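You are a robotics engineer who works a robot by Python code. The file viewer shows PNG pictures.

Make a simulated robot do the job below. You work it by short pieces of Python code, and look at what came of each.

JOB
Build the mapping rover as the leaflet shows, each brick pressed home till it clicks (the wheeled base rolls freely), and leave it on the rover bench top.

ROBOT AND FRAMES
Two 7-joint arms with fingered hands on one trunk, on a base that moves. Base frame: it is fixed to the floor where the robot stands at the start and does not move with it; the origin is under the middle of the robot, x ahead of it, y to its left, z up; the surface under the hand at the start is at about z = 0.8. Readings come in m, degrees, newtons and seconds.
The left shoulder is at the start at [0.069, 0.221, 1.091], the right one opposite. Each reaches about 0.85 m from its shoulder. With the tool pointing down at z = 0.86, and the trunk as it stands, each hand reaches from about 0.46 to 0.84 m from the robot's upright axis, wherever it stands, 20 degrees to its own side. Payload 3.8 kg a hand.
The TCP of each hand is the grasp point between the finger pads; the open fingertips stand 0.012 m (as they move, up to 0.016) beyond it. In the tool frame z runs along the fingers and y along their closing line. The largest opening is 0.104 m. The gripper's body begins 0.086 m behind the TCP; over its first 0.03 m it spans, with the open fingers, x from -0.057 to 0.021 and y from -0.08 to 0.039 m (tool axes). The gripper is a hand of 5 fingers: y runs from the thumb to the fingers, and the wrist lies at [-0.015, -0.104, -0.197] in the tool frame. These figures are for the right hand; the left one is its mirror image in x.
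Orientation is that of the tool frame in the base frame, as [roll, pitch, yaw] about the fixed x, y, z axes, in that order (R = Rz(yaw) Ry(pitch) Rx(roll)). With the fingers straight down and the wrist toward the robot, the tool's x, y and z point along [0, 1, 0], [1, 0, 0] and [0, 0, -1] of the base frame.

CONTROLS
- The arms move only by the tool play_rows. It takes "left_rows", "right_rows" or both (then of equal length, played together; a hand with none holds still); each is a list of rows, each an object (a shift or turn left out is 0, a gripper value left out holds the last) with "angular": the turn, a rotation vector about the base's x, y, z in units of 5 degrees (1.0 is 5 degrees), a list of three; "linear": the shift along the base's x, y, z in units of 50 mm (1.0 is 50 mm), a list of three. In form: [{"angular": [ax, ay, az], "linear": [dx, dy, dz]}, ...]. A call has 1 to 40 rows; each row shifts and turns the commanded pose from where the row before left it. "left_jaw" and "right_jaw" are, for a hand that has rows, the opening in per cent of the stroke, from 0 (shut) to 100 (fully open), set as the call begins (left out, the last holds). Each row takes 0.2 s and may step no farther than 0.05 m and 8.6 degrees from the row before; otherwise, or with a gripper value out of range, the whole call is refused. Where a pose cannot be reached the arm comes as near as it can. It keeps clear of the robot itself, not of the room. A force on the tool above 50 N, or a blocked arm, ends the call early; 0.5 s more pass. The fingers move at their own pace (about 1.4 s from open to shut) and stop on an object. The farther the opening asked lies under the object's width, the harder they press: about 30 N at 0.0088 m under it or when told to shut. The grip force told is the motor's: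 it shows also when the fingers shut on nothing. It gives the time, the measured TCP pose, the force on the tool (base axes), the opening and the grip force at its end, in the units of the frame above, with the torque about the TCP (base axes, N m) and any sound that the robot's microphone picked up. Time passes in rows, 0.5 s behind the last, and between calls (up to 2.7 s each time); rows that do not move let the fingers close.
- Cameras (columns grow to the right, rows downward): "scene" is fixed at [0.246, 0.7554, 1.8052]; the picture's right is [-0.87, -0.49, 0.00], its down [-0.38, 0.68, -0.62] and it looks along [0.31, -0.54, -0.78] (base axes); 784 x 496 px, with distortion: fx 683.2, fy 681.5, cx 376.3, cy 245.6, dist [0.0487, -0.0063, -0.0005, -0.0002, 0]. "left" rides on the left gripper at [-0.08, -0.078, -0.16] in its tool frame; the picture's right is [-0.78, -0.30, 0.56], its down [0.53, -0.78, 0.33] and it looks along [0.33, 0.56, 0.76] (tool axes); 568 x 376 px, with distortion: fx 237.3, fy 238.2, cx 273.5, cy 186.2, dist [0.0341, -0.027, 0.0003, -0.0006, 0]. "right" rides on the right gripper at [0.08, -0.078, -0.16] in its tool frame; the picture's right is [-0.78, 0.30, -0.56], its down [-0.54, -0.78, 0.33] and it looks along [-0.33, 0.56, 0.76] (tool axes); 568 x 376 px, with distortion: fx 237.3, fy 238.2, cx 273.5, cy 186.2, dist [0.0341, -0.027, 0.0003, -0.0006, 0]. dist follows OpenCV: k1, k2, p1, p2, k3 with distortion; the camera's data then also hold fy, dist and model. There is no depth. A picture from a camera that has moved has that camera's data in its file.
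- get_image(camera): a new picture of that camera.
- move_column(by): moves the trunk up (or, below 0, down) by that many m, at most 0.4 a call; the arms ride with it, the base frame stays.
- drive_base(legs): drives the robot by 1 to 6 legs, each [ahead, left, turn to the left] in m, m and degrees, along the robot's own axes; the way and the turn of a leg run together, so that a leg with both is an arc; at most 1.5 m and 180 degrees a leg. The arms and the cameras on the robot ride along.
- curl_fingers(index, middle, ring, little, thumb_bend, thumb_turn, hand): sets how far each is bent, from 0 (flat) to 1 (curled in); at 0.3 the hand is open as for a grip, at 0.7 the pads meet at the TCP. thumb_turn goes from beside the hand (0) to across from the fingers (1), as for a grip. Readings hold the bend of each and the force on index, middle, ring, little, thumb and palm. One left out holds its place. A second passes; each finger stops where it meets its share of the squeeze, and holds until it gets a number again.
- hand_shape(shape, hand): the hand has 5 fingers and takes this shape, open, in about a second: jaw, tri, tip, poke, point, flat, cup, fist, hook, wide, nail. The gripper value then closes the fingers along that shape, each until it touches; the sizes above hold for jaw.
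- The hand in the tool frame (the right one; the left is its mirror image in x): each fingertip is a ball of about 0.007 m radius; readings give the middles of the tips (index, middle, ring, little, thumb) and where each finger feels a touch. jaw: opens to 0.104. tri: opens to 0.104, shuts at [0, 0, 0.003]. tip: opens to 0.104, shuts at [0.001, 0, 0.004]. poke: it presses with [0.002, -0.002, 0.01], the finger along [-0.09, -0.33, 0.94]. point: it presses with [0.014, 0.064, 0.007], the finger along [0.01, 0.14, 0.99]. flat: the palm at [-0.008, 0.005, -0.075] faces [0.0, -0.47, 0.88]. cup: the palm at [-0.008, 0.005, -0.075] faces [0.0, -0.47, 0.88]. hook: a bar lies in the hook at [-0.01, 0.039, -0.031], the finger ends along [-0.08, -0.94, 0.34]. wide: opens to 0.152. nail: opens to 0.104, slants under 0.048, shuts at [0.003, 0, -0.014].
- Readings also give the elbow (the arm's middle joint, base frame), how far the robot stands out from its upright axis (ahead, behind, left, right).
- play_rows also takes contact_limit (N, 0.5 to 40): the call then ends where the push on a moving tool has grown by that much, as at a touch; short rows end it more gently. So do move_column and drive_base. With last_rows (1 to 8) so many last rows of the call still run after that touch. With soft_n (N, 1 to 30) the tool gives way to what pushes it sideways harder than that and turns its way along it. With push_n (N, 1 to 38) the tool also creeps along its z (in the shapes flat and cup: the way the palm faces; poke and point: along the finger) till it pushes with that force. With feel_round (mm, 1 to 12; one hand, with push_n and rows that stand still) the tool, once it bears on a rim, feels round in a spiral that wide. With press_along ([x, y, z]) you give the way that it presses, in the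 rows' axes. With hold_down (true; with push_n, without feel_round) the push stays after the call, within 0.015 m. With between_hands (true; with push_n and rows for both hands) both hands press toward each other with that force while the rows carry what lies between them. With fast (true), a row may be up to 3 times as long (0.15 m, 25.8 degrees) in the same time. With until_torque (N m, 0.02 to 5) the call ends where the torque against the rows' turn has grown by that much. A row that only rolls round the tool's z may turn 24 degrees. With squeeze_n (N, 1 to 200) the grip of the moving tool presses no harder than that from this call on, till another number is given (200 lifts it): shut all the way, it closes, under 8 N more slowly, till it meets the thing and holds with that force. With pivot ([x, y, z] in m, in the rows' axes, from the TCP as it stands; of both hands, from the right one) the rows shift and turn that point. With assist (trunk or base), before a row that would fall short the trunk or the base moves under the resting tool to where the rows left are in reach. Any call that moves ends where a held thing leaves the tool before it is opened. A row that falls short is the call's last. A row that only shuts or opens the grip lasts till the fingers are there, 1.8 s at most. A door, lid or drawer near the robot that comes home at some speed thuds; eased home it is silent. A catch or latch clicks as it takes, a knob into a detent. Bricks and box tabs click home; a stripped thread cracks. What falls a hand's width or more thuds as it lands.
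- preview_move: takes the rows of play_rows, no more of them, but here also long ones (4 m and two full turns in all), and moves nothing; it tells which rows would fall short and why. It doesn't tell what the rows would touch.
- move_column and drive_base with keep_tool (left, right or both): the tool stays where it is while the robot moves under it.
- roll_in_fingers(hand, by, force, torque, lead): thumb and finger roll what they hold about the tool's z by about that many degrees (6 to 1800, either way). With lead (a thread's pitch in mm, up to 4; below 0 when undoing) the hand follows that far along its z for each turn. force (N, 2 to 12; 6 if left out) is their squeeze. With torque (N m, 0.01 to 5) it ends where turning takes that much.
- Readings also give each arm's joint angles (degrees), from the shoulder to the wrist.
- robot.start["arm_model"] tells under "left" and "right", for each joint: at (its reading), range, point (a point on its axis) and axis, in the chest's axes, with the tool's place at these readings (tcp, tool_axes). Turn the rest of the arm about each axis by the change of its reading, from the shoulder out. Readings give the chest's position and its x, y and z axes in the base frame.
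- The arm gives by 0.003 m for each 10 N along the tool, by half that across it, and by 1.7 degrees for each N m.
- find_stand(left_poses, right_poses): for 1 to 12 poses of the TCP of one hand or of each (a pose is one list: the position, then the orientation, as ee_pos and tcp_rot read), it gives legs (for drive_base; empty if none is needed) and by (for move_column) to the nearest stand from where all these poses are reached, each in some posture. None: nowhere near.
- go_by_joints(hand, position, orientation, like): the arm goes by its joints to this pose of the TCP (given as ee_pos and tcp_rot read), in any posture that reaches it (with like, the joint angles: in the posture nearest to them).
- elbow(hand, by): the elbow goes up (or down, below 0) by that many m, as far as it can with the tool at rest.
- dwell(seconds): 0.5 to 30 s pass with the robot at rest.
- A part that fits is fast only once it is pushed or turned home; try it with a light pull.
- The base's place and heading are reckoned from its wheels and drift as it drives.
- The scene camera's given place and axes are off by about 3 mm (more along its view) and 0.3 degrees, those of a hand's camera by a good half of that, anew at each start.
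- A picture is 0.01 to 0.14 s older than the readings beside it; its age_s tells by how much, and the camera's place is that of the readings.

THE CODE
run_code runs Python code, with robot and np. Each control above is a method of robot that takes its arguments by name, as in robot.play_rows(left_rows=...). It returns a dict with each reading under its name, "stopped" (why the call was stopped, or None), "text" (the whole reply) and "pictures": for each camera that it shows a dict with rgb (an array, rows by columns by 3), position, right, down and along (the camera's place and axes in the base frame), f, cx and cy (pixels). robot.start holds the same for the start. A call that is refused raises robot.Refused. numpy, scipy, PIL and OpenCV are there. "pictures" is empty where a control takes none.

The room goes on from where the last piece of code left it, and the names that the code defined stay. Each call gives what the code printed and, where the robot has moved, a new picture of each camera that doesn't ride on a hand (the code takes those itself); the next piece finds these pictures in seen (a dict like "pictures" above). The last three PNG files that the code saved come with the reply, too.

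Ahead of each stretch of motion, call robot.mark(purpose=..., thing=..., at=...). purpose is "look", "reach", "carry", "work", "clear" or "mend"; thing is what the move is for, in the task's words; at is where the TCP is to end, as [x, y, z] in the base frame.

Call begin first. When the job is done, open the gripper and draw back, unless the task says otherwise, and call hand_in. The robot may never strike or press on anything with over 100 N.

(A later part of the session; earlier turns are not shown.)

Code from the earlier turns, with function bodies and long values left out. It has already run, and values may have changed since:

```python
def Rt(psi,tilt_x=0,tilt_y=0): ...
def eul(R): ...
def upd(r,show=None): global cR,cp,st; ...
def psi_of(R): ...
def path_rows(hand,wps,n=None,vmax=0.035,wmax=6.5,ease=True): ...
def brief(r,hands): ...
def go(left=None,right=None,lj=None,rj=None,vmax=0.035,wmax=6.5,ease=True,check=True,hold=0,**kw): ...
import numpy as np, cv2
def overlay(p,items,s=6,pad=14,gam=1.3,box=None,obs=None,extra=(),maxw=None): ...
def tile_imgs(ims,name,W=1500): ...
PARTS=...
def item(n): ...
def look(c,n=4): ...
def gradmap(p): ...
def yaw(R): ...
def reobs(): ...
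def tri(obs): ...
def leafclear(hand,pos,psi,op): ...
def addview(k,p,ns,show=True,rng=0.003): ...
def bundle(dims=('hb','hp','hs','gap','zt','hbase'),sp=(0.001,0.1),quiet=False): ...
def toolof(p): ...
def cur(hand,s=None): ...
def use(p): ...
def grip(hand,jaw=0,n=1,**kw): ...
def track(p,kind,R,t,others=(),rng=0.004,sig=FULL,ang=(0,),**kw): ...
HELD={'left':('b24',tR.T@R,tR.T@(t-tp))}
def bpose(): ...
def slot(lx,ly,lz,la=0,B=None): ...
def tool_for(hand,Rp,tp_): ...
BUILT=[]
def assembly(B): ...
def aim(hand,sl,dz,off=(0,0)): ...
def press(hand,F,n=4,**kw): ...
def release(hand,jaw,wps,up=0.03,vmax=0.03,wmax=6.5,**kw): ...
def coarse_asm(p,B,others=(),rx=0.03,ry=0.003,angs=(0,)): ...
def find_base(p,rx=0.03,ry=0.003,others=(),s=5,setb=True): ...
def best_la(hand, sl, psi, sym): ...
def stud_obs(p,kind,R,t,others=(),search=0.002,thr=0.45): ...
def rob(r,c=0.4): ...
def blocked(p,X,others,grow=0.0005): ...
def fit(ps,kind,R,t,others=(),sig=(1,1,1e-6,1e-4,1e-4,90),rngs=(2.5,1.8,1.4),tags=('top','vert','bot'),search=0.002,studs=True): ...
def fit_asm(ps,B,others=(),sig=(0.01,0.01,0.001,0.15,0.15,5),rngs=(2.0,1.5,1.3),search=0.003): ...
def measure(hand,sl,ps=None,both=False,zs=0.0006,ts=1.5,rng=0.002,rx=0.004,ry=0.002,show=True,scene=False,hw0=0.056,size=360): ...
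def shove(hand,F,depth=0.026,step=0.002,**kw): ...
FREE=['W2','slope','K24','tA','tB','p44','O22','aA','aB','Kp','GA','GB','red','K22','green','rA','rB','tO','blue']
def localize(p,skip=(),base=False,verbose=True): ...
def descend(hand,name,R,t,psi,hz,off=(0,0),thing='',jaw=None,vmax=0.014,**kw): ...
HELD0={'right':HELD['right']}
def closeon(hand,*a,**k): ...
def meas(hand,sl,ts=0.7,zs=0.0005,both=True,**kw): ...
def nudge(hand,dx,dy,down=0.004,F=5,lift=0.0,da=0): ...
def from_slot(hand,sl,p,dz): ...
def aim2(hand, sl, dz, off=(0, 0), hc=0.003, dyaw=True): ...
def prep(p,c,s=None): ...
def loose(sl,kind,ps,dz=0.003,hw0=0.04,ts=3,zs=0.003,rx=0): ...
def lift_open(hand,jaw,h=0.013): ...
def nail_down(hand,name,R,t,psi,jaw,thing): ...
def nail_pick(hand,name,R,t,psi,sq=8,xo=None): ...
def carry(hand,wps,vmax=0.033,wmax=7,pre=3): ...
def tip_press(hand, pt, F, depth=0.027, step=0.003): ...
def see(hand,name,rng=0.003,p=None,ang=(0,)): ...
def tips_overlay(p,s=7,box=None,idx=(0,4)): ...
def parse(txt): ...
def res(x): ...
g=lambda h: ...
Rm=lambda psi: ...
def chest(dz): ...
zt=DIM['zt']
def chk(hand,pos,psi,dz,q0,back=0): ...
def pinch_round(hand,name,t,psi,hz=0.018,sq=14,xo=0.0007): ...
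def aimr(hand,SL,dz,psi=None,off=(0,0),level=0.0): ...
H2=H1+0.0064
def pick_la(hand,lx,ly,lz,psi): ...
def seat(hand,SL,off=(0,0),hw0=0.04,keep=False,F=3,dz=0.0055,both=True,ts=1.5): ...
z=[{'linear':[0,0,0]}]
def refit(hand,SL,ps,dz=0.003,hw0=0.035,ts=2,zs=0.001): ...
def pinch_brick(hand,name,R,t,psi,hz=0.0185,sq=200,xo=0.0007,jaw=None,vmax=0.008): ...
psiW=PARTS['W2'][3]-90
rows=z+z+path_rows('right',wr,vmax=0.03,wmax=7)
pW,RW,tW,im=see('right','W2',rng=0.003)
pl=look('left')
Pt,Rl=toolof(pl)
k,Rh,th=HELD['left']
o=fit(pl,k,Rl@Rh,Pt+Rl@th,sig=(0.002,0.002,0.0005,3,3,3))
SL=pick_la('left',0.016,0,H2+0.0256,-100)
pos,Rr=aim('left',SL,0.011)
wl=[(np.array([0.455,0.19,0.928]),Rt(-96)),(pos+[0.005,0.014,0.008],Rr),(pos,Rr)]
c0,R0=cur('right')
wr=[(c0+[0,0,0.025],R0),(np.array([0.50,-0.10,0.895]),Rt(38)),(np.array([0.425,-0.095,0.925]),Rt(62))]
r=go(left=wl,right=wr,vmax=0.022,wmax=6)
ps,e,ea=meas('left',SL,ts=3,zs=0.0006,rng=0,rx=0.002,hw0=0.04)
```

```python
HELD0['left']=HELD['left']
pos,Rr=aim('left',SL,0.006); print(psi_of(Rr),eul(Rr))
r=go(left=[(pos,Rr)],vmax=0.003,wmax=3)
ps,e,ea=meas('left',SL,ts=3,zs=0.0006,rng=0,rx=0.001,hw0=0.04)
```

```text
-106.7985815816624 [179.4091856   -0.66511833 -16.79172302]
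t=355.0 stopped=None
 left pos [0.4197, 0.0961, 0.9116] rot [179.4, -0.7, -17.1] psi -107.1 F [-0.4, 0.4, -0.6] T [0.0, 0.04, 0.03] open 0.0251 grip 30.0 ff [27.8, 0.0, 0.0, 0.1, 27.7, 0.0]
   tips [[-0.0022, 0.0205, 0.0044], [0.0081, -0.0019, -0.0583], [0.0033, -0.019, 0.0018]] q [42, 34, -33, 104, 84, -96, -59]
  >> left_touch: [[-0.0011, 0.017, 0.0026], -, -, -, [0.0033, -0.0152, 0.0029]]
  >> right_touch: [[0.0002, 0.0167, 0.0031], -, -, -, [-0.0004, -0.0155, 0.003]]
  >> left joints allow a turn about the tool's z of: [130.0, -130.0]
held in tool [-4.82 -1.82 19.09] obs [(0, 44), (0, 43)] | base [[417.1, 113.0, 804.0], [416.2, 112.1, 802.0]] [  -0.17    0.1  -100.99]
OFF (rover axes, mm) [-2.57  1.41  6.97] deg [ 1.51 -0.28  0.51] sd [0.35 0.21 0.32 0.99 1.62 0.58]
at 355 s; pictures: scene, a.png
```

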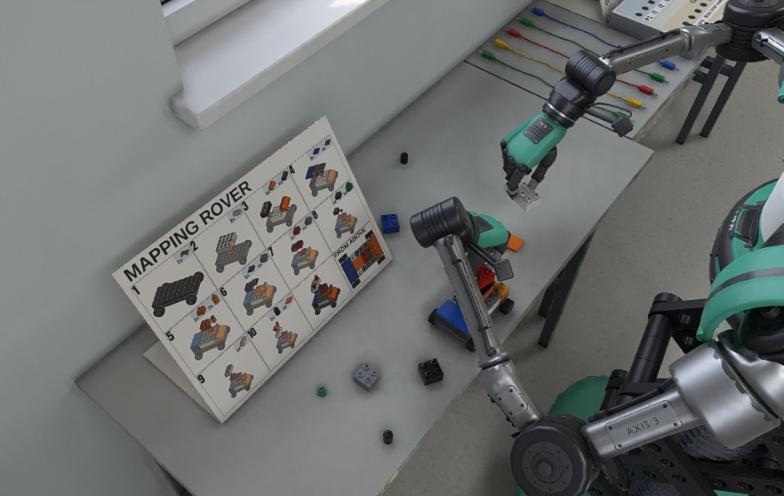

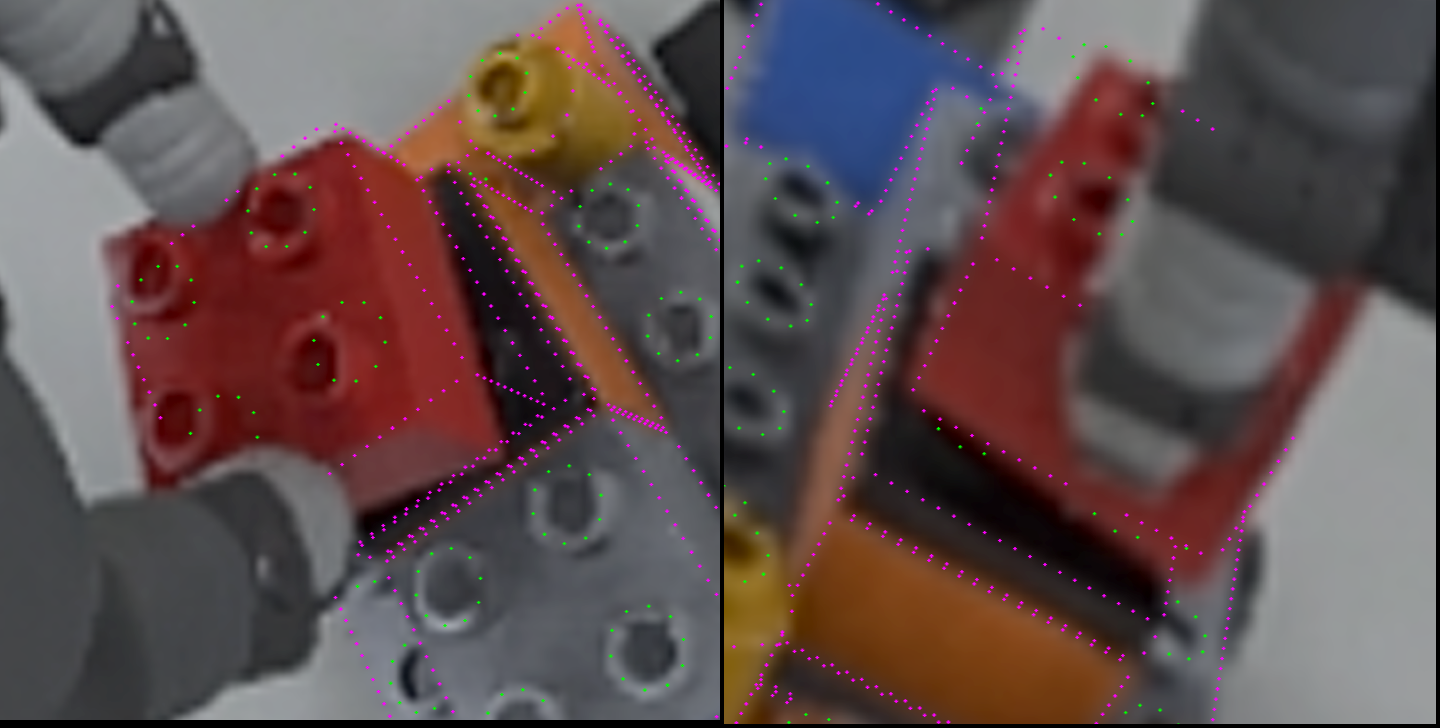

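```python
r=robot.play_rows(left_rows=[{'linear':[0,0,0.001/0.05]},{'linear':[0,0,0]}],squeeze_n=18); upd(r); brief(r,['left'])
def reheld(hand,p,ang=(-18,-14,-10,-6,-3,0,3,6,10,14,18),rng=0.004):
    Pt,Rl=toolof(p); k,Rh,th=HELD[hand]
    o=track(p,k,Rl@Rh,Pt+Rl@th,rng=rng,sig=(0.004,0.004,0.0006,3,3,10),ang=ang)
    HELD[hand]=(k,Rl.T@o[0],Rl.T@(o[1]-Pt)); HELD0[hand]=HELD[hand]
    print('reheld',np.round(HELD[hand][2]*1000,1),np.round(eul(o[0]),1),o[-1])
pl=look('left'); localize(pl); reheld('left',pl)
ps,e,ea=meas('left',SL,ts=3,zs=0.0006,rng=0,rx=0.002,hw0=0.04)
```

```text
t=355.9 stopped=None
 left pos [0.4195, 0.0961, 0.9127] rot [179.4, -0.7, -17.1] psi -107.1 F [0.5, 0.7, 0.2] T [0.0, 0.02, 0.0] open 0.0252 grip 18.5 ff [17.4, 0.1, 0.1, 0.1, 17.5, 0.1]
   tips [[-0.0004, 0.0196, 0.0032], [0.0081, -0.0019, -0.0583], [-0.0015, -0.0205, 0.0036]] q [42, 34, -33, 104, 84, -96, -59]
  >> left_touch: [[0.0004, 0.0163, 0.0026], -, -, -, [-0.0019, -0.0154, 0.0032]]
  >> right_touch: [[-0.0001, 0.0164, 0.0028], -, -, -, [0.0006, -0.0151, 0.0031]]
  >> left joints allow a turn about the tool's z of: [130.0, -130.0]
loc ['tO'] [-0.92 -0.21 -0.08 -0.02  0.1  -0.1 ] sd [0.6  0.69 0.69]
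reheld [-4.1 -0.4 19.1] [ -0.8  -0.7 -14.1] (0.07, [2], [71])
held in tool [-3.93 -0.2  19.28] obs [(2, 70), (2, 31)] | base [[416.4, 111.0, 801.9], [415.9, 111.4, 802.7]] [  -0.03    0.17 -101.08]
OFF (rover axes, mm) [-0.83  2.5   7.  ] deg [ 0.98 -1.21 -3.59] sd [0.21 0.15 0.18 0.42 0.56 0.42]
at 356 s; pictures: scene, a.png
```

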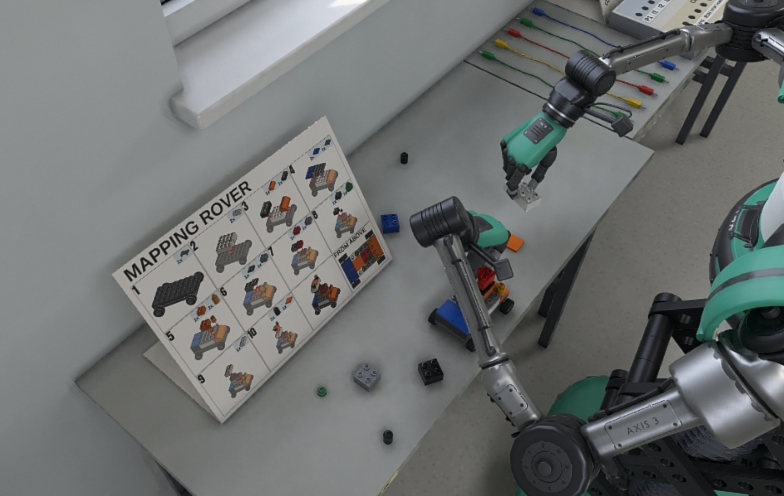

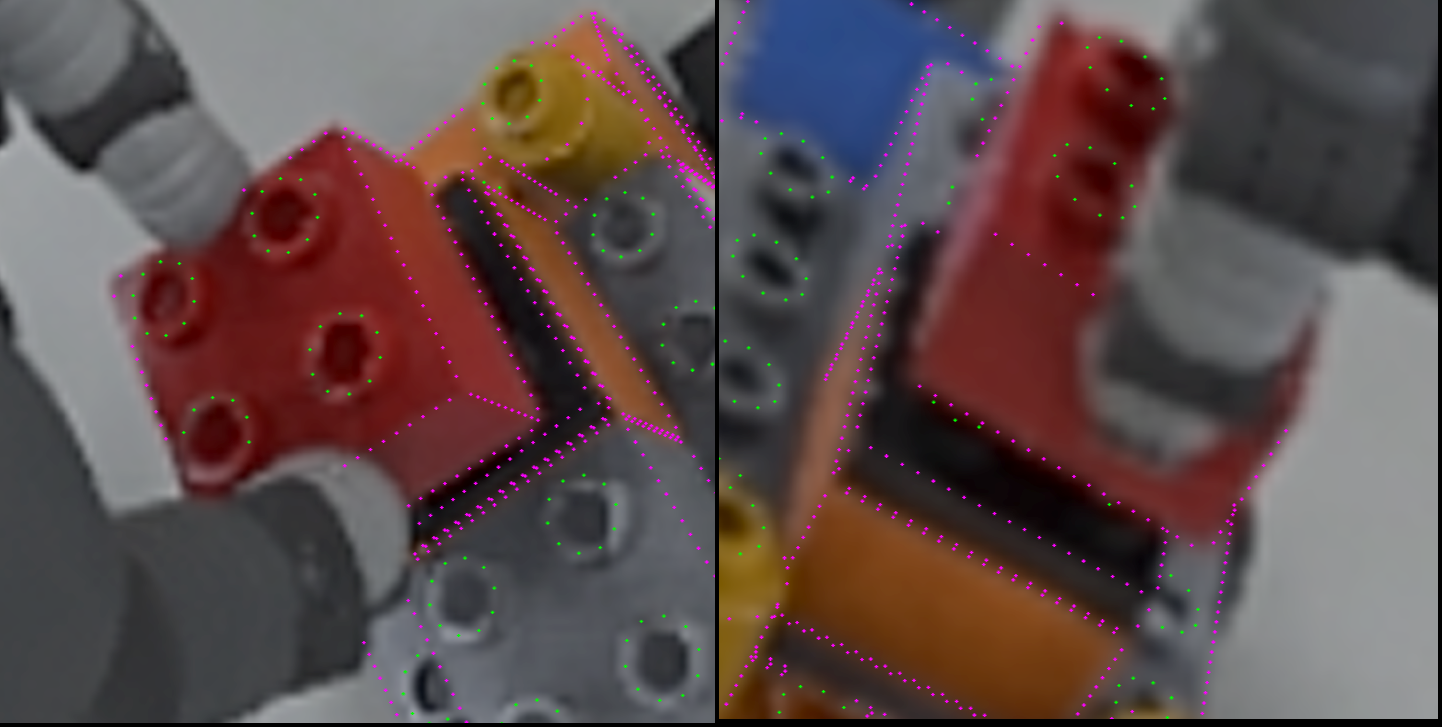

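```python
pos,Rr=aim('left',SL,0.0058); print(psi_of(Rr),eul(Rr))
r=go(left=[(pos,Rr)],vmax=0.003,wmax=3)
pl=look('left'); localize(pl); reheld('left',pl)
ps,e,ea=meas('left',SL,ts=3,zs=0.0006,rng=0,rx=0.001,hw0=0.04)
```

```text
-103.62900734343218 [-179.51707555    0.4644973   -13.62509222]
t=357.0 stopped=None
 left pos [0.4166, 0.0966, 0.9116] rot [-179.6, 0.5, -13.3] psi -103.3 F [-0.6, 0.4, 0.1] T [0.0, 0.0, 0.01] open 0.0258 grip 17.5 ff [16.3, 0.1, 0.0, 0.0, 16.4, 0.0]
   tips [[0.0004, 0.0197, 0.0044], [0.0081, -0.0019, -0.0583], [-0.0019, -0.0196, 0.0033]] q [42, 34, -33, 105, 83, -95, -55]
  >> left_touch: [[0.0002, 0.0158, 0.0035], -, -, -, [-0.0013, -0.0148, 0.0029]]
  >> right_touch: [[0.0002, 0.0155, 0.0035], -, -, -, [-0.0001, -0.0144, 0.0026]]
  >> left joints allow a turn about the tool's z of: [140.0, -120.0]
loc ['tO'] [ 0.01  0.01  0.03 -0.   -0.    0.  ] sd [0.59 0.69 0.69]
reheld [-4.5 -0.1 19.3] [ 1.1  0.6 -8.6] (0.09, [3], [67])
held in tool [-4.44  0.05 19.5 ] obs [(3, 66), (2, 65)] | base [[417.3, 111.5, 801.6], [416.2, 111.7, 802.4]] [   0.05    0.04 -101.12]
OFF (rover axes, mm) [-1.53 -0.71  5.98] deg [-0.69  0.96  2.25] sd [0.2  0.13 0.18 0.4  0.56 0.36]
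at 357 s; pictures: scene, a.png
```

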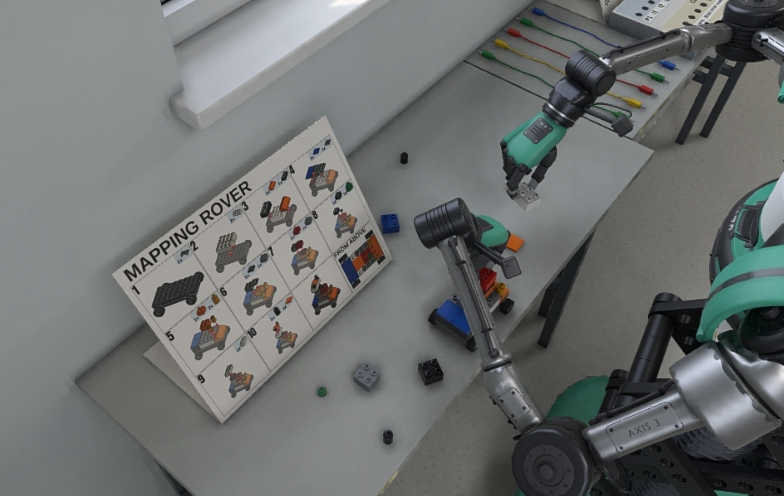

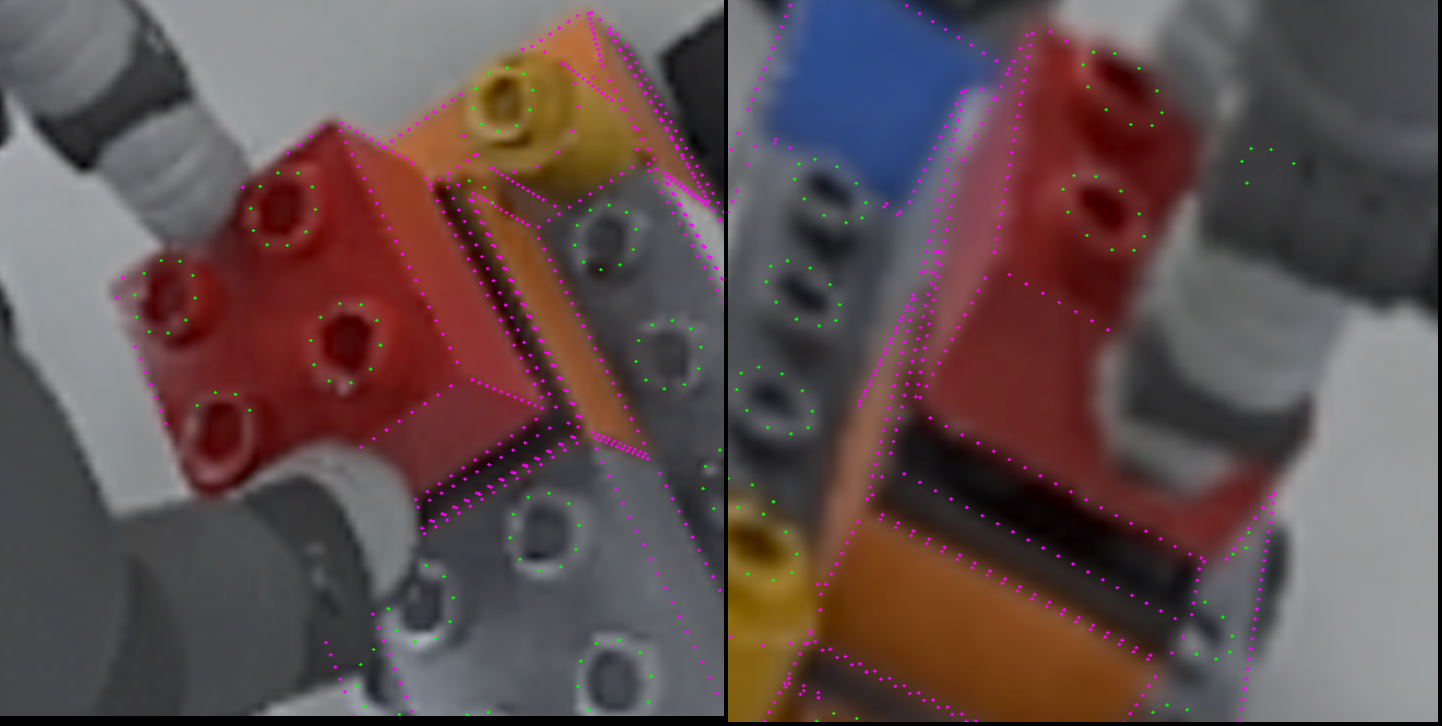

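```python
r=nudge('left',0.0013,0.0006,down=0.005,F=5,da=-2.0)
pl=look('left'); localize(pl); reheld('left',pl,ang=(-8,-4,0,4,8),rng=0.002)
ps,e,ea=meas('left',SL,ts=3,zs=0.0006,rng=0,rx=0.001,hw0=0.04)
```

```text
t=358.3 stopped=None
 left pos [0.416, 0.0963, 0.9084] rot [-179.6, 0.5, -15.5] psi -105.5 F [0.2, 0.3, 1.8] T [-0.04, 0.01, 0.0] open 0.0262 grip 17.7 ff [16.6, 0.1, 0.1, 0.1, 16.6, 0.0]
   tips [[0.0004, 0.0197, 0.0044], [0.0081, -0.0019, -0.0583], [-0.0001, -0.0198, 0.0033]] q [42, 34, -34, 104, 83, -96, -57]
  >> left_touch: [[0.0001, 0.0162, 0.0032], -, -, -, [-0.0001, -0.0146, 0.0017]]
  >> right_touch: [[-0.0004, 0.0163, 0.0027], -, -, -, [0.0004, -0.0156, 0.0028]]
  >> left joints allow a turn about the tool's z of: [140.0, -150.0]
loc ['tO'] [-0.44 -0.12  0.09 -0.02  0.04 -0.04] sd [0.59 0.69 0.69]
reheld [-3.  -0.3 19.1] [  1.2  -0.6 -14.7] (0.1, [3], [69])
held in tool [-2.94 -0.03 19.2 ] obs [(3, 69), (2, 30)] | base [[417.0, 112.0, 802.7], [416.2, 111.8, 802.4]] [   0.04    0.11 -101.11]
OFF (rover axes, mm) [1.31 0.29 3.41] deg [ 0.46  0.65 -4.67] sd [0.21 0.15 0.19 0.44 0.61 0.45]
at 358 s; pictures: scene, a.png
```

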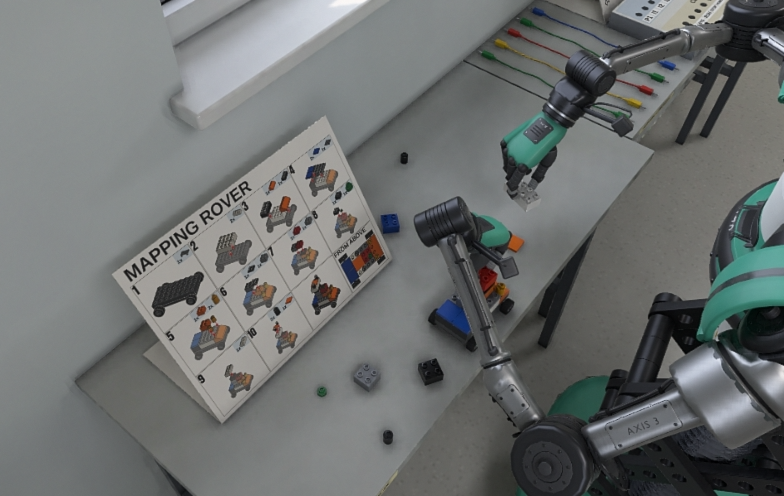

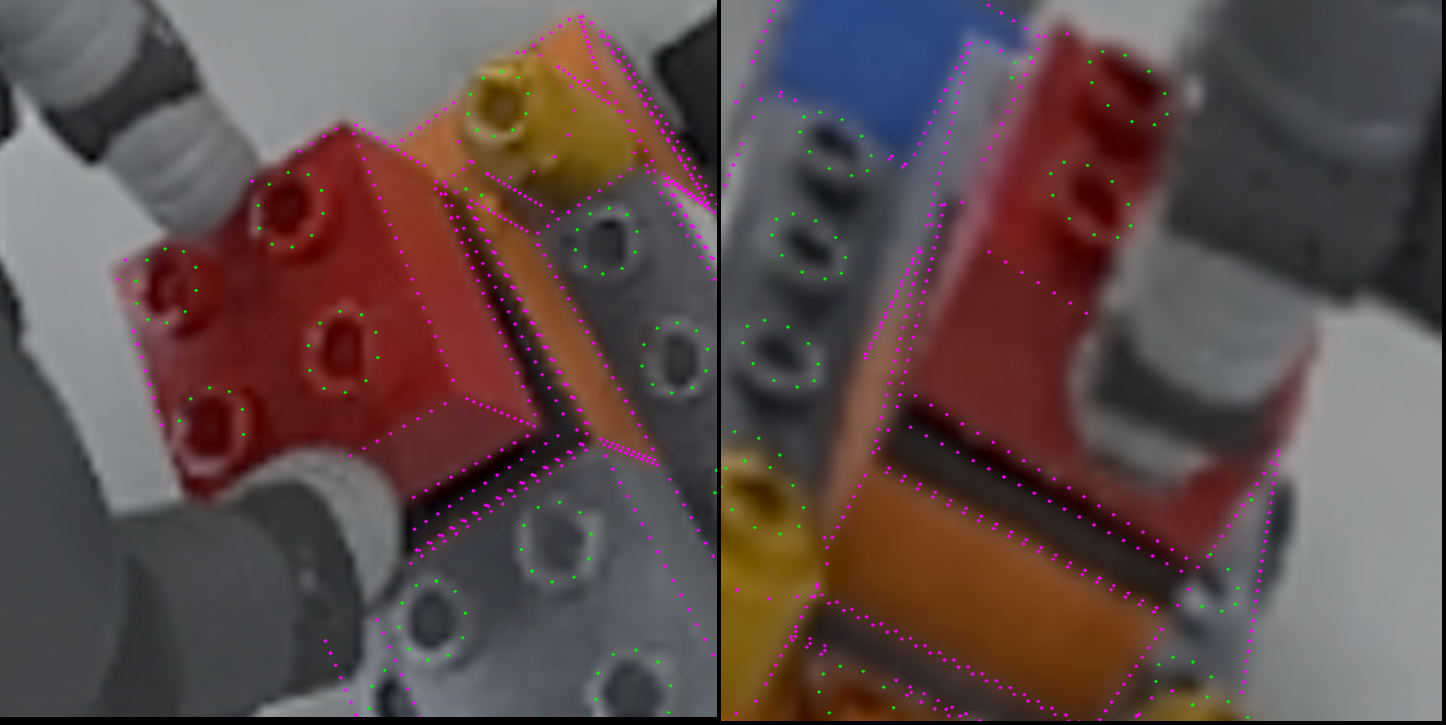

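```python
r=nudge('left',-0.0011,-0.0002,down=0.005,F=5,da=4.3,lift=0.001)
pl=look('left'); localize(pl); reheld('left',pl,ang=(-8,-4,0,4,8),rng=0.002)
ps,e,ea=meas('left',SL,ts=3,zs=0.0006,rng=0,rx=0.001,hw0=0.04)
```

```text
t=360.1 stopped=stopped in row 6 (left hand): the force on the tool changed by as much as was asked; the commanded pose now lies on the row's line, as far along as the tool got
 left pos [0.4163, 0.0951, 0.9072] rot [-179.6, 0.6, -11.1] psi -101.1 F [-0.1, 0.2, 0.8] T [-0.03, -0.01, -0.01] open 0.0269 grip 18.1 ff [16.6, 0.1, 0.0, 0.0, 16.7, 0.0]
   tips [[0.0004, 0.0197, 0.0044], [0.0081, -0.0019, -0.0583], [0.0016, -0.0195, 0.0022]] q [41, 35, -33, 106, 82, -94, -53]
  >> left_touch: [[-0.0003, 0.0156, 0.0042], -, -, -, [0.0007, -0.0151, 0.002]]
  >> right_touch: [[-0.0001, 0.0158, 0.0033], -, -, -, [-0.0003, -0.0149, 0.0035]]
  >> left joints allow a turn about the tool's z of: [140.0, -150.0]
  >> stopped in row 6 (left hand): the force on the tool changed by as much as was asked; the commanded pose now lies on the row's line, as far along as the tool got
loc ['tO'] [-0.45 -0.27  0.15 -0.05  0.05 -0.05] sd [0.58 0.68 0.69]
reheld [-3.  -0.3 19. ] [  1.1   0.6 -11.4] (0.08, [3], [68])
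held in tool [-3.   -0.24 19.07] obs [(3, 67), (2, 54)] | base [[417.7, 111.9, 802.2], [416.1, 112.1, 802.2]] [   0.11    0.26 -100.89]
OFF (rover axes, mm) [0.03 0.23 2.05] deg [-0.87  0.95 -0.94] sd [0.2  0.16 0.19 0.44 0.55 0.41]
at 360 s; pictures: scene, a.png
```

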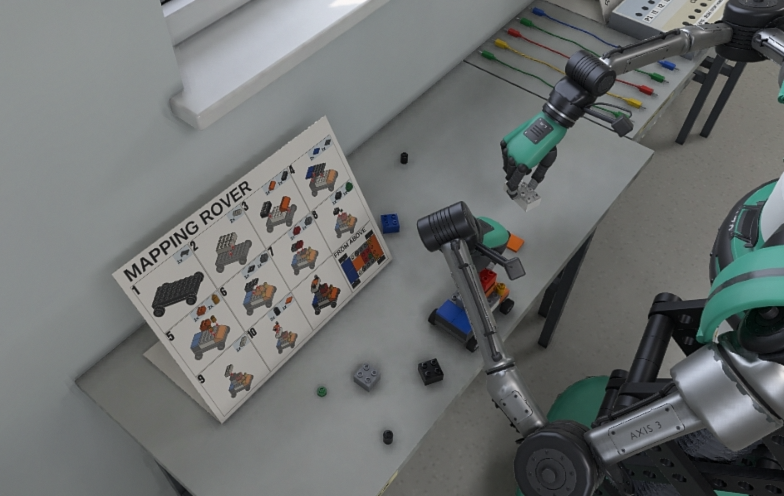

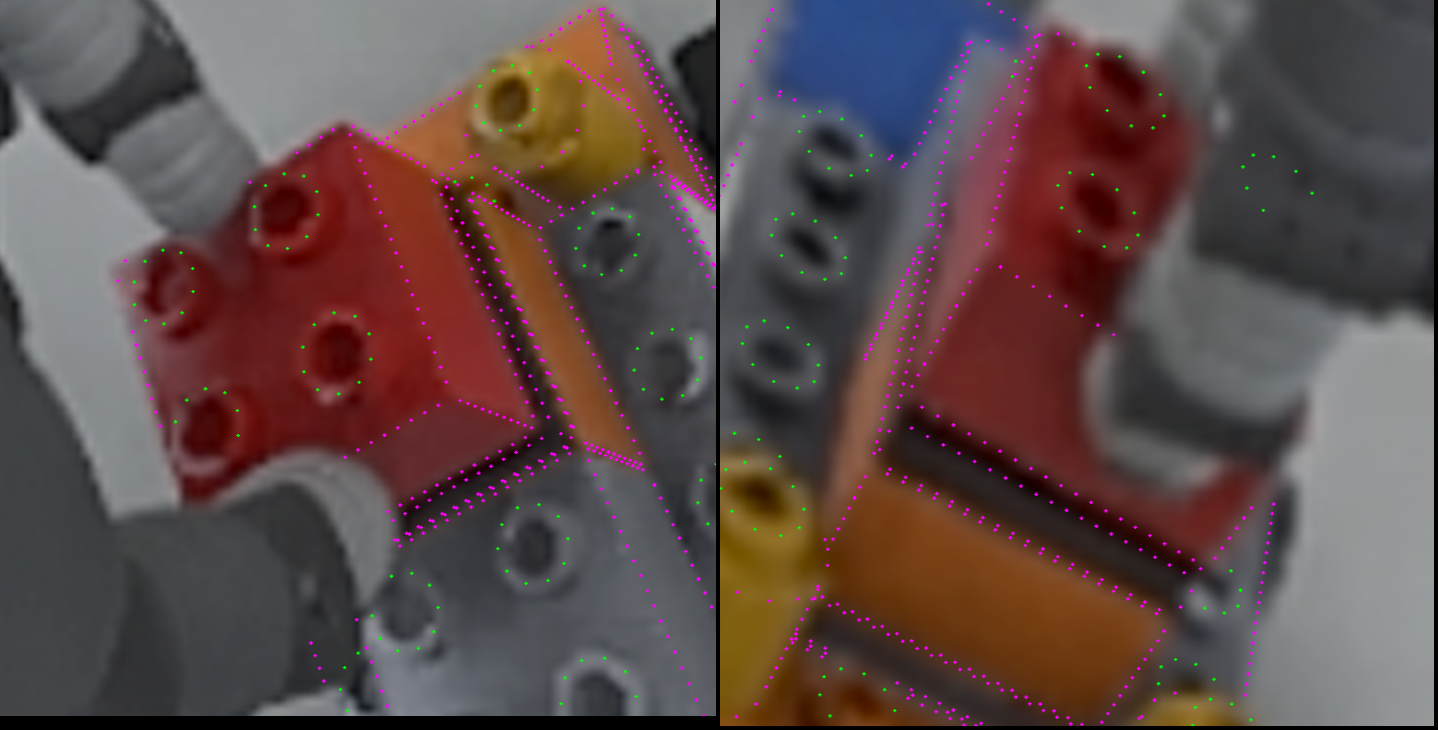

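```python
robot.mark(purpose='work',thing='red 2x2 brick',at=[float(x) for x in cur('left')[0]-[0,0,0.003]])
r=shove('left',21,depth=0.024,step=0.002,squeeze_n=26)
pl=look('left'); localize(pl)
ps,e,ea=meas('left',SL,ts=2,zs=0.001,rng=0,rx=0.004,hw0=0.04)
```

```text
t=362.5 stopped=stopped in row 10 (left hand): the force on the tool changed by as much as was asked; the commanded pose now lies on the row's line, as far along as the tool got
 left pos [0.4182, 0.0975, 0.9028] rot [-179.7, 0.1, -10.8] psi -100.8 F [0.4, 0.0, 2.9] T [-0.08, 0.0, 0.05] open 0.0255 grip 26.0 ff [24.4, 0.1, 0.0, 0.0, 24.5, 0.0]
   tips [[-0.0026, 0.0205, 0.0044], [0.0081, -0.0019, -0.0583], [0.0016, -0.0195, 0.0022]] q [40, 35, -33, 106, 82, -93, -54]
  >> left_touch: [[-0.0018, 0.0157, 0.0041], -, -, -, [0.0002, -0.0157, 0.0018]]
  >> right_touch: [[0.0001, 0.0163, 0.0031], -, -, -, [0.0002, -0.0144, 0.0017]]
  >> left joints allow a turn about the tool's z of: [140.0, -150.0]
  >> heard: click
  >> stopped in row 10 (left hand): the force on the tool changed by as much as was asked; the commanded pose now lies on the row's line, as far along as the tool got
loc ['tO'] [ 0.21 -0.35  0.41 -0.08 -0.03  0.01] sd [0.59 0.69 0.69]
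held in tool [-3.67  0.02 18.5 ] obs [(3, 70), (2, 30)] | base [[418.2, 112.9, 802.8], [417.7, 112.2, 802.5]] [   0.      0.12 -102.7 ]
OFF (rover axes, mm) [ 0.16  0.05 -1.19] deg [ 0.09  0.03 -1.18] sd [0.21 0.15 0.19 0.41 0.51 0.37]
at 363 s; pictures: scene, a.png
```

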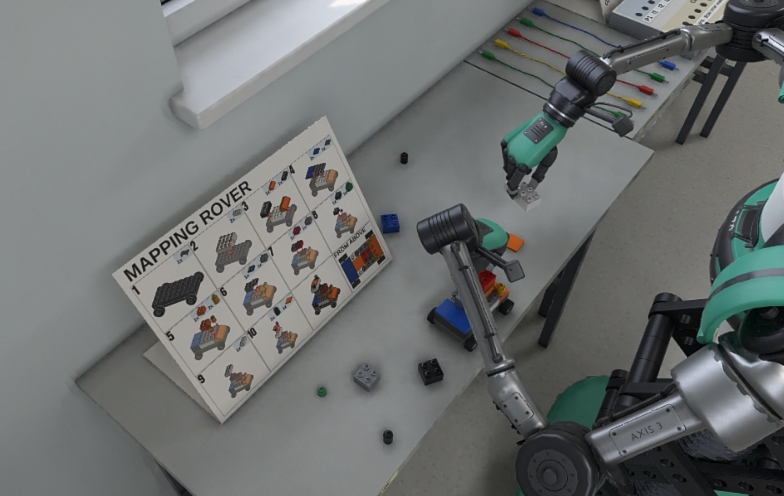

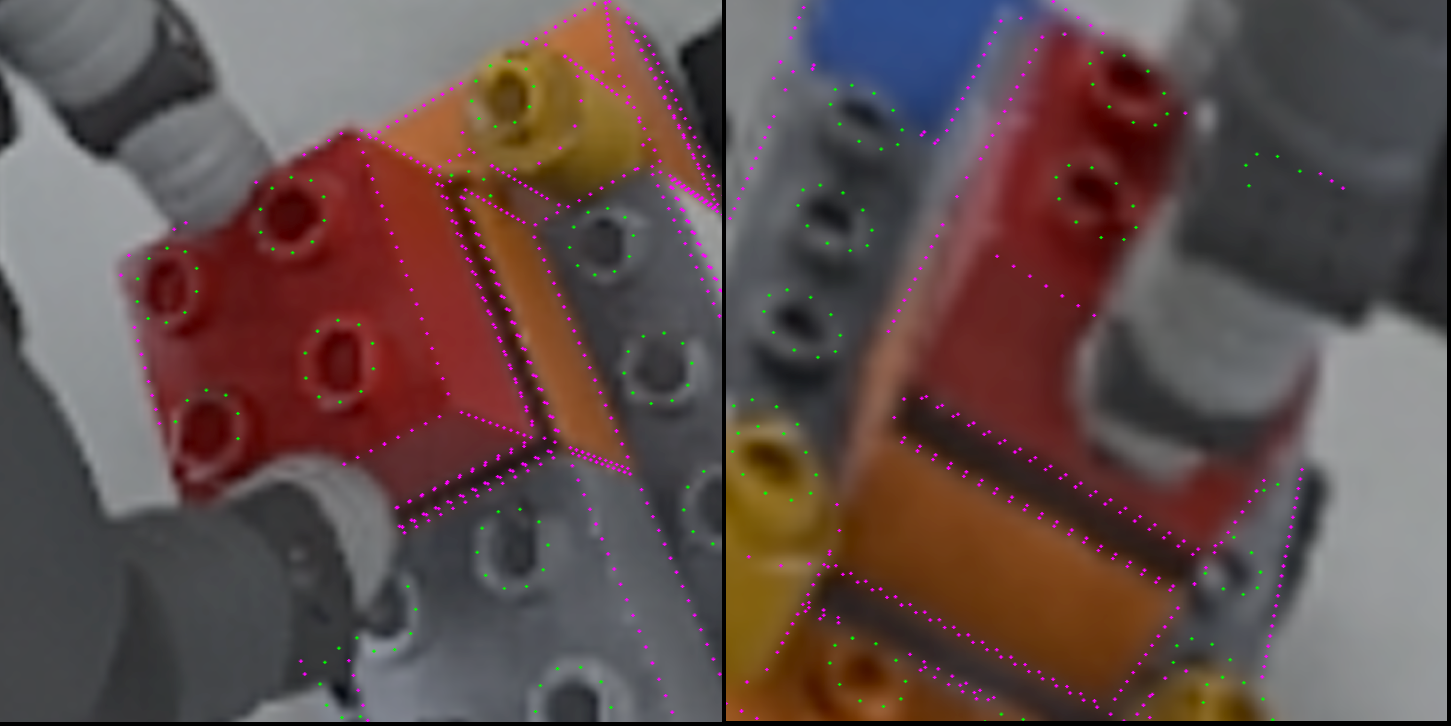

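```python
BUILT.append(('red','b22',0.016,0,H2+0.0248,0)); HELD.pop('left',None)
tA_=np.array([PARTS['GA'][1],PARTS['GA'][2],zt]); psiA=PARTS['GA'][3]
robot.mark(purpose='reach',thing='second grey 2x2 brick',at=[float(tA_[0]),float(tA_[1]),zt+0.0195])
use(ps[0]); c0,R0=cur('left')
wl=[(c0+[0,0,0.012],R0),(c0+[0.002,0.004,0.030],R0),(np.array([0.46,0.20,0.925]),Rt(-58)),(tA_+[-0.008,-0.014,0.075],Rt(psiA-8)),(tA_+[0,0,0.052],Rt(psiA))]
rows=z+z+path_rows('left',wl,vmax=0.03,wmax=7)
print(robot.preview_move(left_rows=rows)['text'][:60])
r=robot.play_rows(left_rows=rows,left_jaw=48,squeeze_n=200); upd(r); brief(r,['left'])
r=robot.hand_shape(shape='tri',hand='left'); upd(r); brief(r,['left'])
pA,RA,tA_,im=see('left','GA',rng=0.003); print(tA_,yaw(RA))
tile_imgs([im],'o.png')
```

```text
every row is in reach
left fingertips at the last pose, as n
t=368.3 stopped=None
 left pos [0.5125, 0.3061, 0.8545] rot [-179.6, 0.5, 81.0] psi -9.0 F [-0.9, -0.3, -0.9] T [0.01, 0.03, 0.03] open 0.0502 grip 0.0 ff [0.0, 0.1, 0.1, 0.1, 0.1, 0.0]
   tips [[-0.001, 0.032, 0.0042], [0.0094, -0.0026, -0.0463], [-0.0006, -0.0328, 0.003]] q [16, 48, -11, 108, 43, -68, 13]
  >> right_touch: [[0.0002, 0.0162, 0.0027], -, -, -, [0.0048, -0.0153, 0.0018]]
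  >> left joints allow a turn about the tool's z of: [180.0, -210.0]
t=369.2 stopped=None
 left pos [0.5124, 0.3061, 0.8547] rot [-179.6, 0.4, 80.9] psi -9.1 F [-0.6, 0.2, 0.2] T [-0.06, 0.0, -0.02] open 0.1009 grip 0.0 ff [0.0, 0.0, 0.0, 0.1, 0.0, 0.0]
   tips [[-0.0073, 0.0586, 0.0034], [0.0091, 0.0553, 0.0036], [0.0001, -0.0594, 0.0021]] q [16, 48, -11, 108, 43, -68, 13]
  >> right_touch: [[-0.0001, 0.0162, 0.0031], -, -, -, [0.0029, -0.015, 0.0032]]
loc ['K22'] [-0.42 -0.14 -0.13 -0.01  0.04  0.02] sd [0.38 0.37 0.62]
GA shift [0.2 0.1] -0.1 (0.13, [4], [93]) in tool [ 1.7  0.3 52. ] psi -9.1
[0.51252727 0.30772423 0.80191544] -8.924989995606344
at 369 s; pictures: scene, o.png
```

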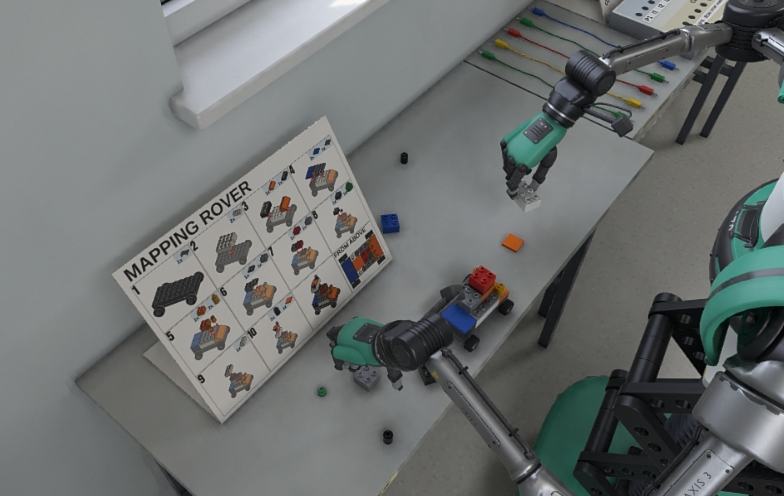

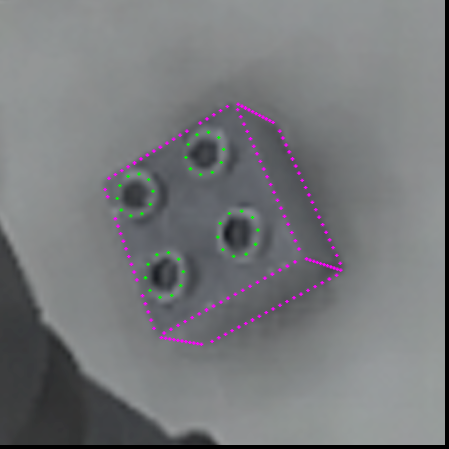

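```python
psi=yaw(RA); Rg=Rt(psi); tg=tA_+np.array([0,0,0.019])-Rg@np.array([0.0005,0.0005,0])
rl=path_rows('left',[(tg+[0,0,0.008],Rg),(tg,Rg)],vmax=0.007)
r=robot.play_rows(left_rows=rl,right_rows=z*len(rl),left_jaw=48,squeeze_n=14); upd(r); brief(r,['left','right'])
def close_brick(hand,name,sq=200):
    p,R,t,im=see(hand,name,rng=0.001)
    r=grip(hand,0,1,squeeze_n=sq)
    p=look(hand); localize(p,skip=(name,))
    k=PARTS[name][0]
    o=track(p,k,R,t,rng=0.003,sig=(0.003,0.003,0.0005,2,2,4),ang=(-4,-2,0,2,4))
    Pt,Rl=toolof(p); R2,t2=o[0],o[1]
    print('held',np.round(Rl.T@(t2-Pt)*1000,1),np.round(eul(o[0]),1),o[-1])
    HELD[hand]=(k,Rl.T@R2,Rl.T@(t2-Pt)); HELD0[hand]=HELD[hand]; use(p)
    if name in FREE: FREE.remove(name)
    tile_imgs([im,overlay(p,[(k,R2,t2)],s=8)],'o.png')
    return p
p,R,t,im=see('left','GA',rng=0.001); Pt,Rl=toolof(p); e=Rl.T@(t-Pt)
if abs(e[0])<0.0035 and abs(e[1])<0.004 and abs(e[2]-0.019)<0.0022: p=close_brick('left','GA')
```

```text
t=371.1 stopped=None
 left pos [0.5102, 0.3103, 0.8198] rot [-179.9, 0.0, 81.0] psi -9.0 F [0.5, 0.7, 0.2] T [0.01, -0.01, 0.02] open 0.0496 grip 0.0 ff [0.0, 0.1, 0.0, 0.1, 0.1, 0.0]
   tips [[-0.009, 0.0326, 0.0034], [0.0095, 0.0318, 0.0043], [0.0001, -0.0333, 0.0035]] q [13, 47, -12, 106, 41, -63, 12]
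 right pos [0.4252, -0.0936, 0.9253] rot [179.8, -0.1, 152.1] psi 62.1 F [0.0, -0.3, -0.1] T [-0.01, 0.0, 0.0] open 0.0265 grip 14.1 ff [13.7, 0.0, 0.0, 0.0, 13.7, 0.1]
   tips [[-0.0002, 0.0191, 0.0041], [-0.0075, -0.0017, -0.0597], [0.0009, -0.0218, 0.003]] q [68, 60, -70, 122, 78, -56, -4]
  >> right_touch: [[0.0, 0.0141, 0.0033], -, -, -, [0.0004, -0.0175, 0.0032]]
  >> left joints allow a turn about the tool's z of: [180.0, -210.0]
  >> right joints allow a turn about the tool's z of: [150.0, -180.0]
loc ['K22'] [ 0.42  0.35  0.37  0.01 -0.03  0.02] sd [0.31 0.31 0.5 ]
GA shift [ 0.  -0.2] 0.6 (0.09, [4], [61]) in tool [-1.5  1.5 18. ] psi -9.1
loc ['K22'] [ 0.42  0.35  0.37  0.01 -0.03  0.02] sd [0.31 0.31 0.5 ]
GA shift [ 0.1 -0.2] 0.6 (0.09, [4], [62]) in tool [-1.5  1.5 18. ] psi -9.1
t=372.8 stopped=None
 left pos [0.5102, 0.3103, 0.8199] rot [-179.9, 0.0, 81.0] psi -9.0 F [0.4, -0.8, 0.3] T [-0.01, -0.01, 0.04] open 0.0233 grip 29.3 ff [15.9, 13.8, 0.1, 0.0, 29.7, 0.1]
   tips [[-0.0092, 0.0203, 0.0035], [0.0089, 0.0199, 0.0037], [-0.0005, -0.0197, 0.0024]] q [13, 47, -12, 106, 41, -63, 12]
  >> left_mean force: [0.0, -0.05, 0.11]
  >> left_touch: [[-0.009, 0.0158, 0.0036], [0.0091, 0.0161, 0.0024], -, -, [-0.0012, -0.016, 0.0035]]
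  >> right_mean force: [0.27, -0.19, -0.26]
  >> right_touch: [[-0.0001, 0.0159, 0.004], -, -, -, [-0.0005, -0.0175, 0.0026]]
  >> left joints allow a turn about the tool's z of: [180.0, -210.0]
loc ['K22'] [ 0.47  0.34  0.24  0.02 -0.03  0.03] sd [0.31 0.31 0.48]
held [-1.1 -0.  17.6] [ 0.6  0.6 -8.9] (0.11, [3], [55])
at 373 s; pictures: scene, o.png
```

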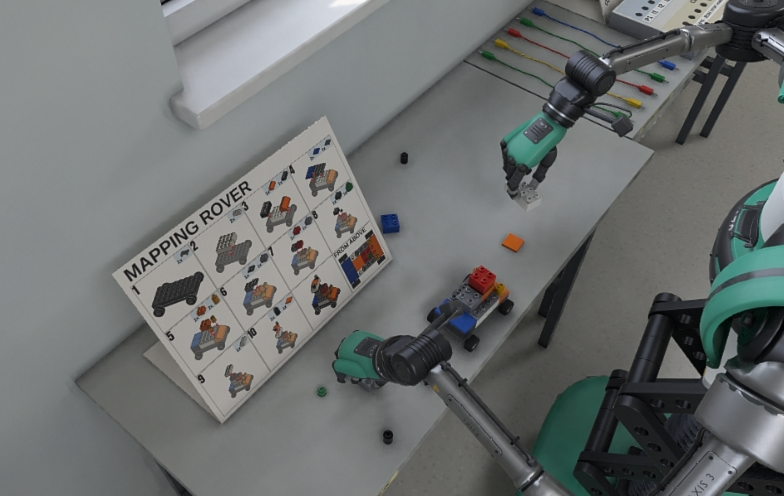

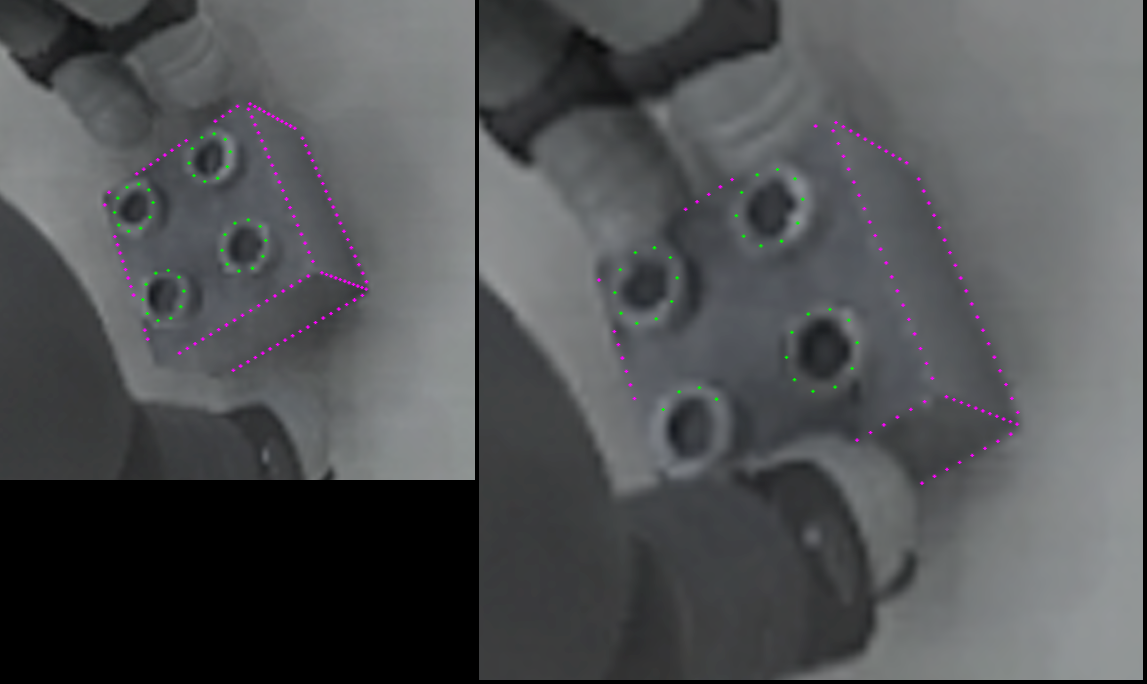

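```python
pr=look('right'); localize(pr); out=find_base(pr,rx=0.005,ry=0.003)
SL=pick_la('left',-0.016,0,H2+0.0189,-10)
pos,Rr=aim('left',SL,0.011,off=(-0.004,0)); print(SL,pos,psi_of(Rr),eul(Rr))
robot.mark(purpose='carry',thing='second grey 2x2 brick',at=[float(x) for x in aim('left',SL,0)[0]])
c0,R0=cur('left')
wl=[(c0+[0,-0.002,0.028],R0),(np.array([0.475,0.24,0.905]),Rr),(pos+[0.008,0.028,0.010],Rr),(pos,Rr)]
r=go(left=wl,vmax=0.026)
ps,e,ea=meas('left',SL,ts=3,zs=0.0006,rng=0,rx=0.002,hw0=0.04)
```

```text
loc ['tO'] [-0.38 -0.71 -0.08 -0.08  0.05 -0.03] sd [0.55 0.53 0.77]
right base [417.2 111.9 803.1] [  -0.08   -0.07 -102.9 ] (0.12, 8, 371) moved [ 1.2 -0.7  0.3]
(-0.016, 0, 0.0765, 90) [0.42200115 0.13271836 0.90822229] -13.042642988157889 [179.51451793   0.656663    76.95179292]
t=375.6 stopped=None
 left pos [0.4197, 0.1314, 0.9075] rot [179.5, 0.8, 77.3] psi -12.7 F [0.4, 0.5, 0.6] T [0.01, -0.01, 0.0] open 0.0231 grip 29.2 ff [15.5, 13.4, 0.1, 0.1, 28.8, 0.0]
   tips [[-0.0092, 0.0203, 0.0035], [0.0097, 0.02, 0.0032], [0.0003, -0.0197, 0.003]] q [20, 39, -27, 135, 26, -88, 35]
  >> left_touch: [[-0.0085, 0.0161, 0.0038], [0.0109, 0.0161, 0.0028], -, -, [0.0, -0.016, 0.0032]]
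  >> right_touch: [[-0.0005, 0.0146, 0.0047], -, -, -, [-0.0012, -0.0168, 0.0024]]
  >> left joints allow a turn about the tool's z of: [230.0, -40.0]
held in tool [-0.5  -0.2  17.73] obs [(3, 48), (3, 38)] | base [[418.3, 112.2, 802.4], [417.2, 111.8, 803.1]] [  -0.06   -0.19 -103.08]
OFF (rover axes, mm) [-2.14 -3.59 11.04] deg [-0.21  0.76  1.27] sd [0.25 0.27 0.23 0.63 0.52 0.38]
at 376 s; pictures: scene, a.png
```

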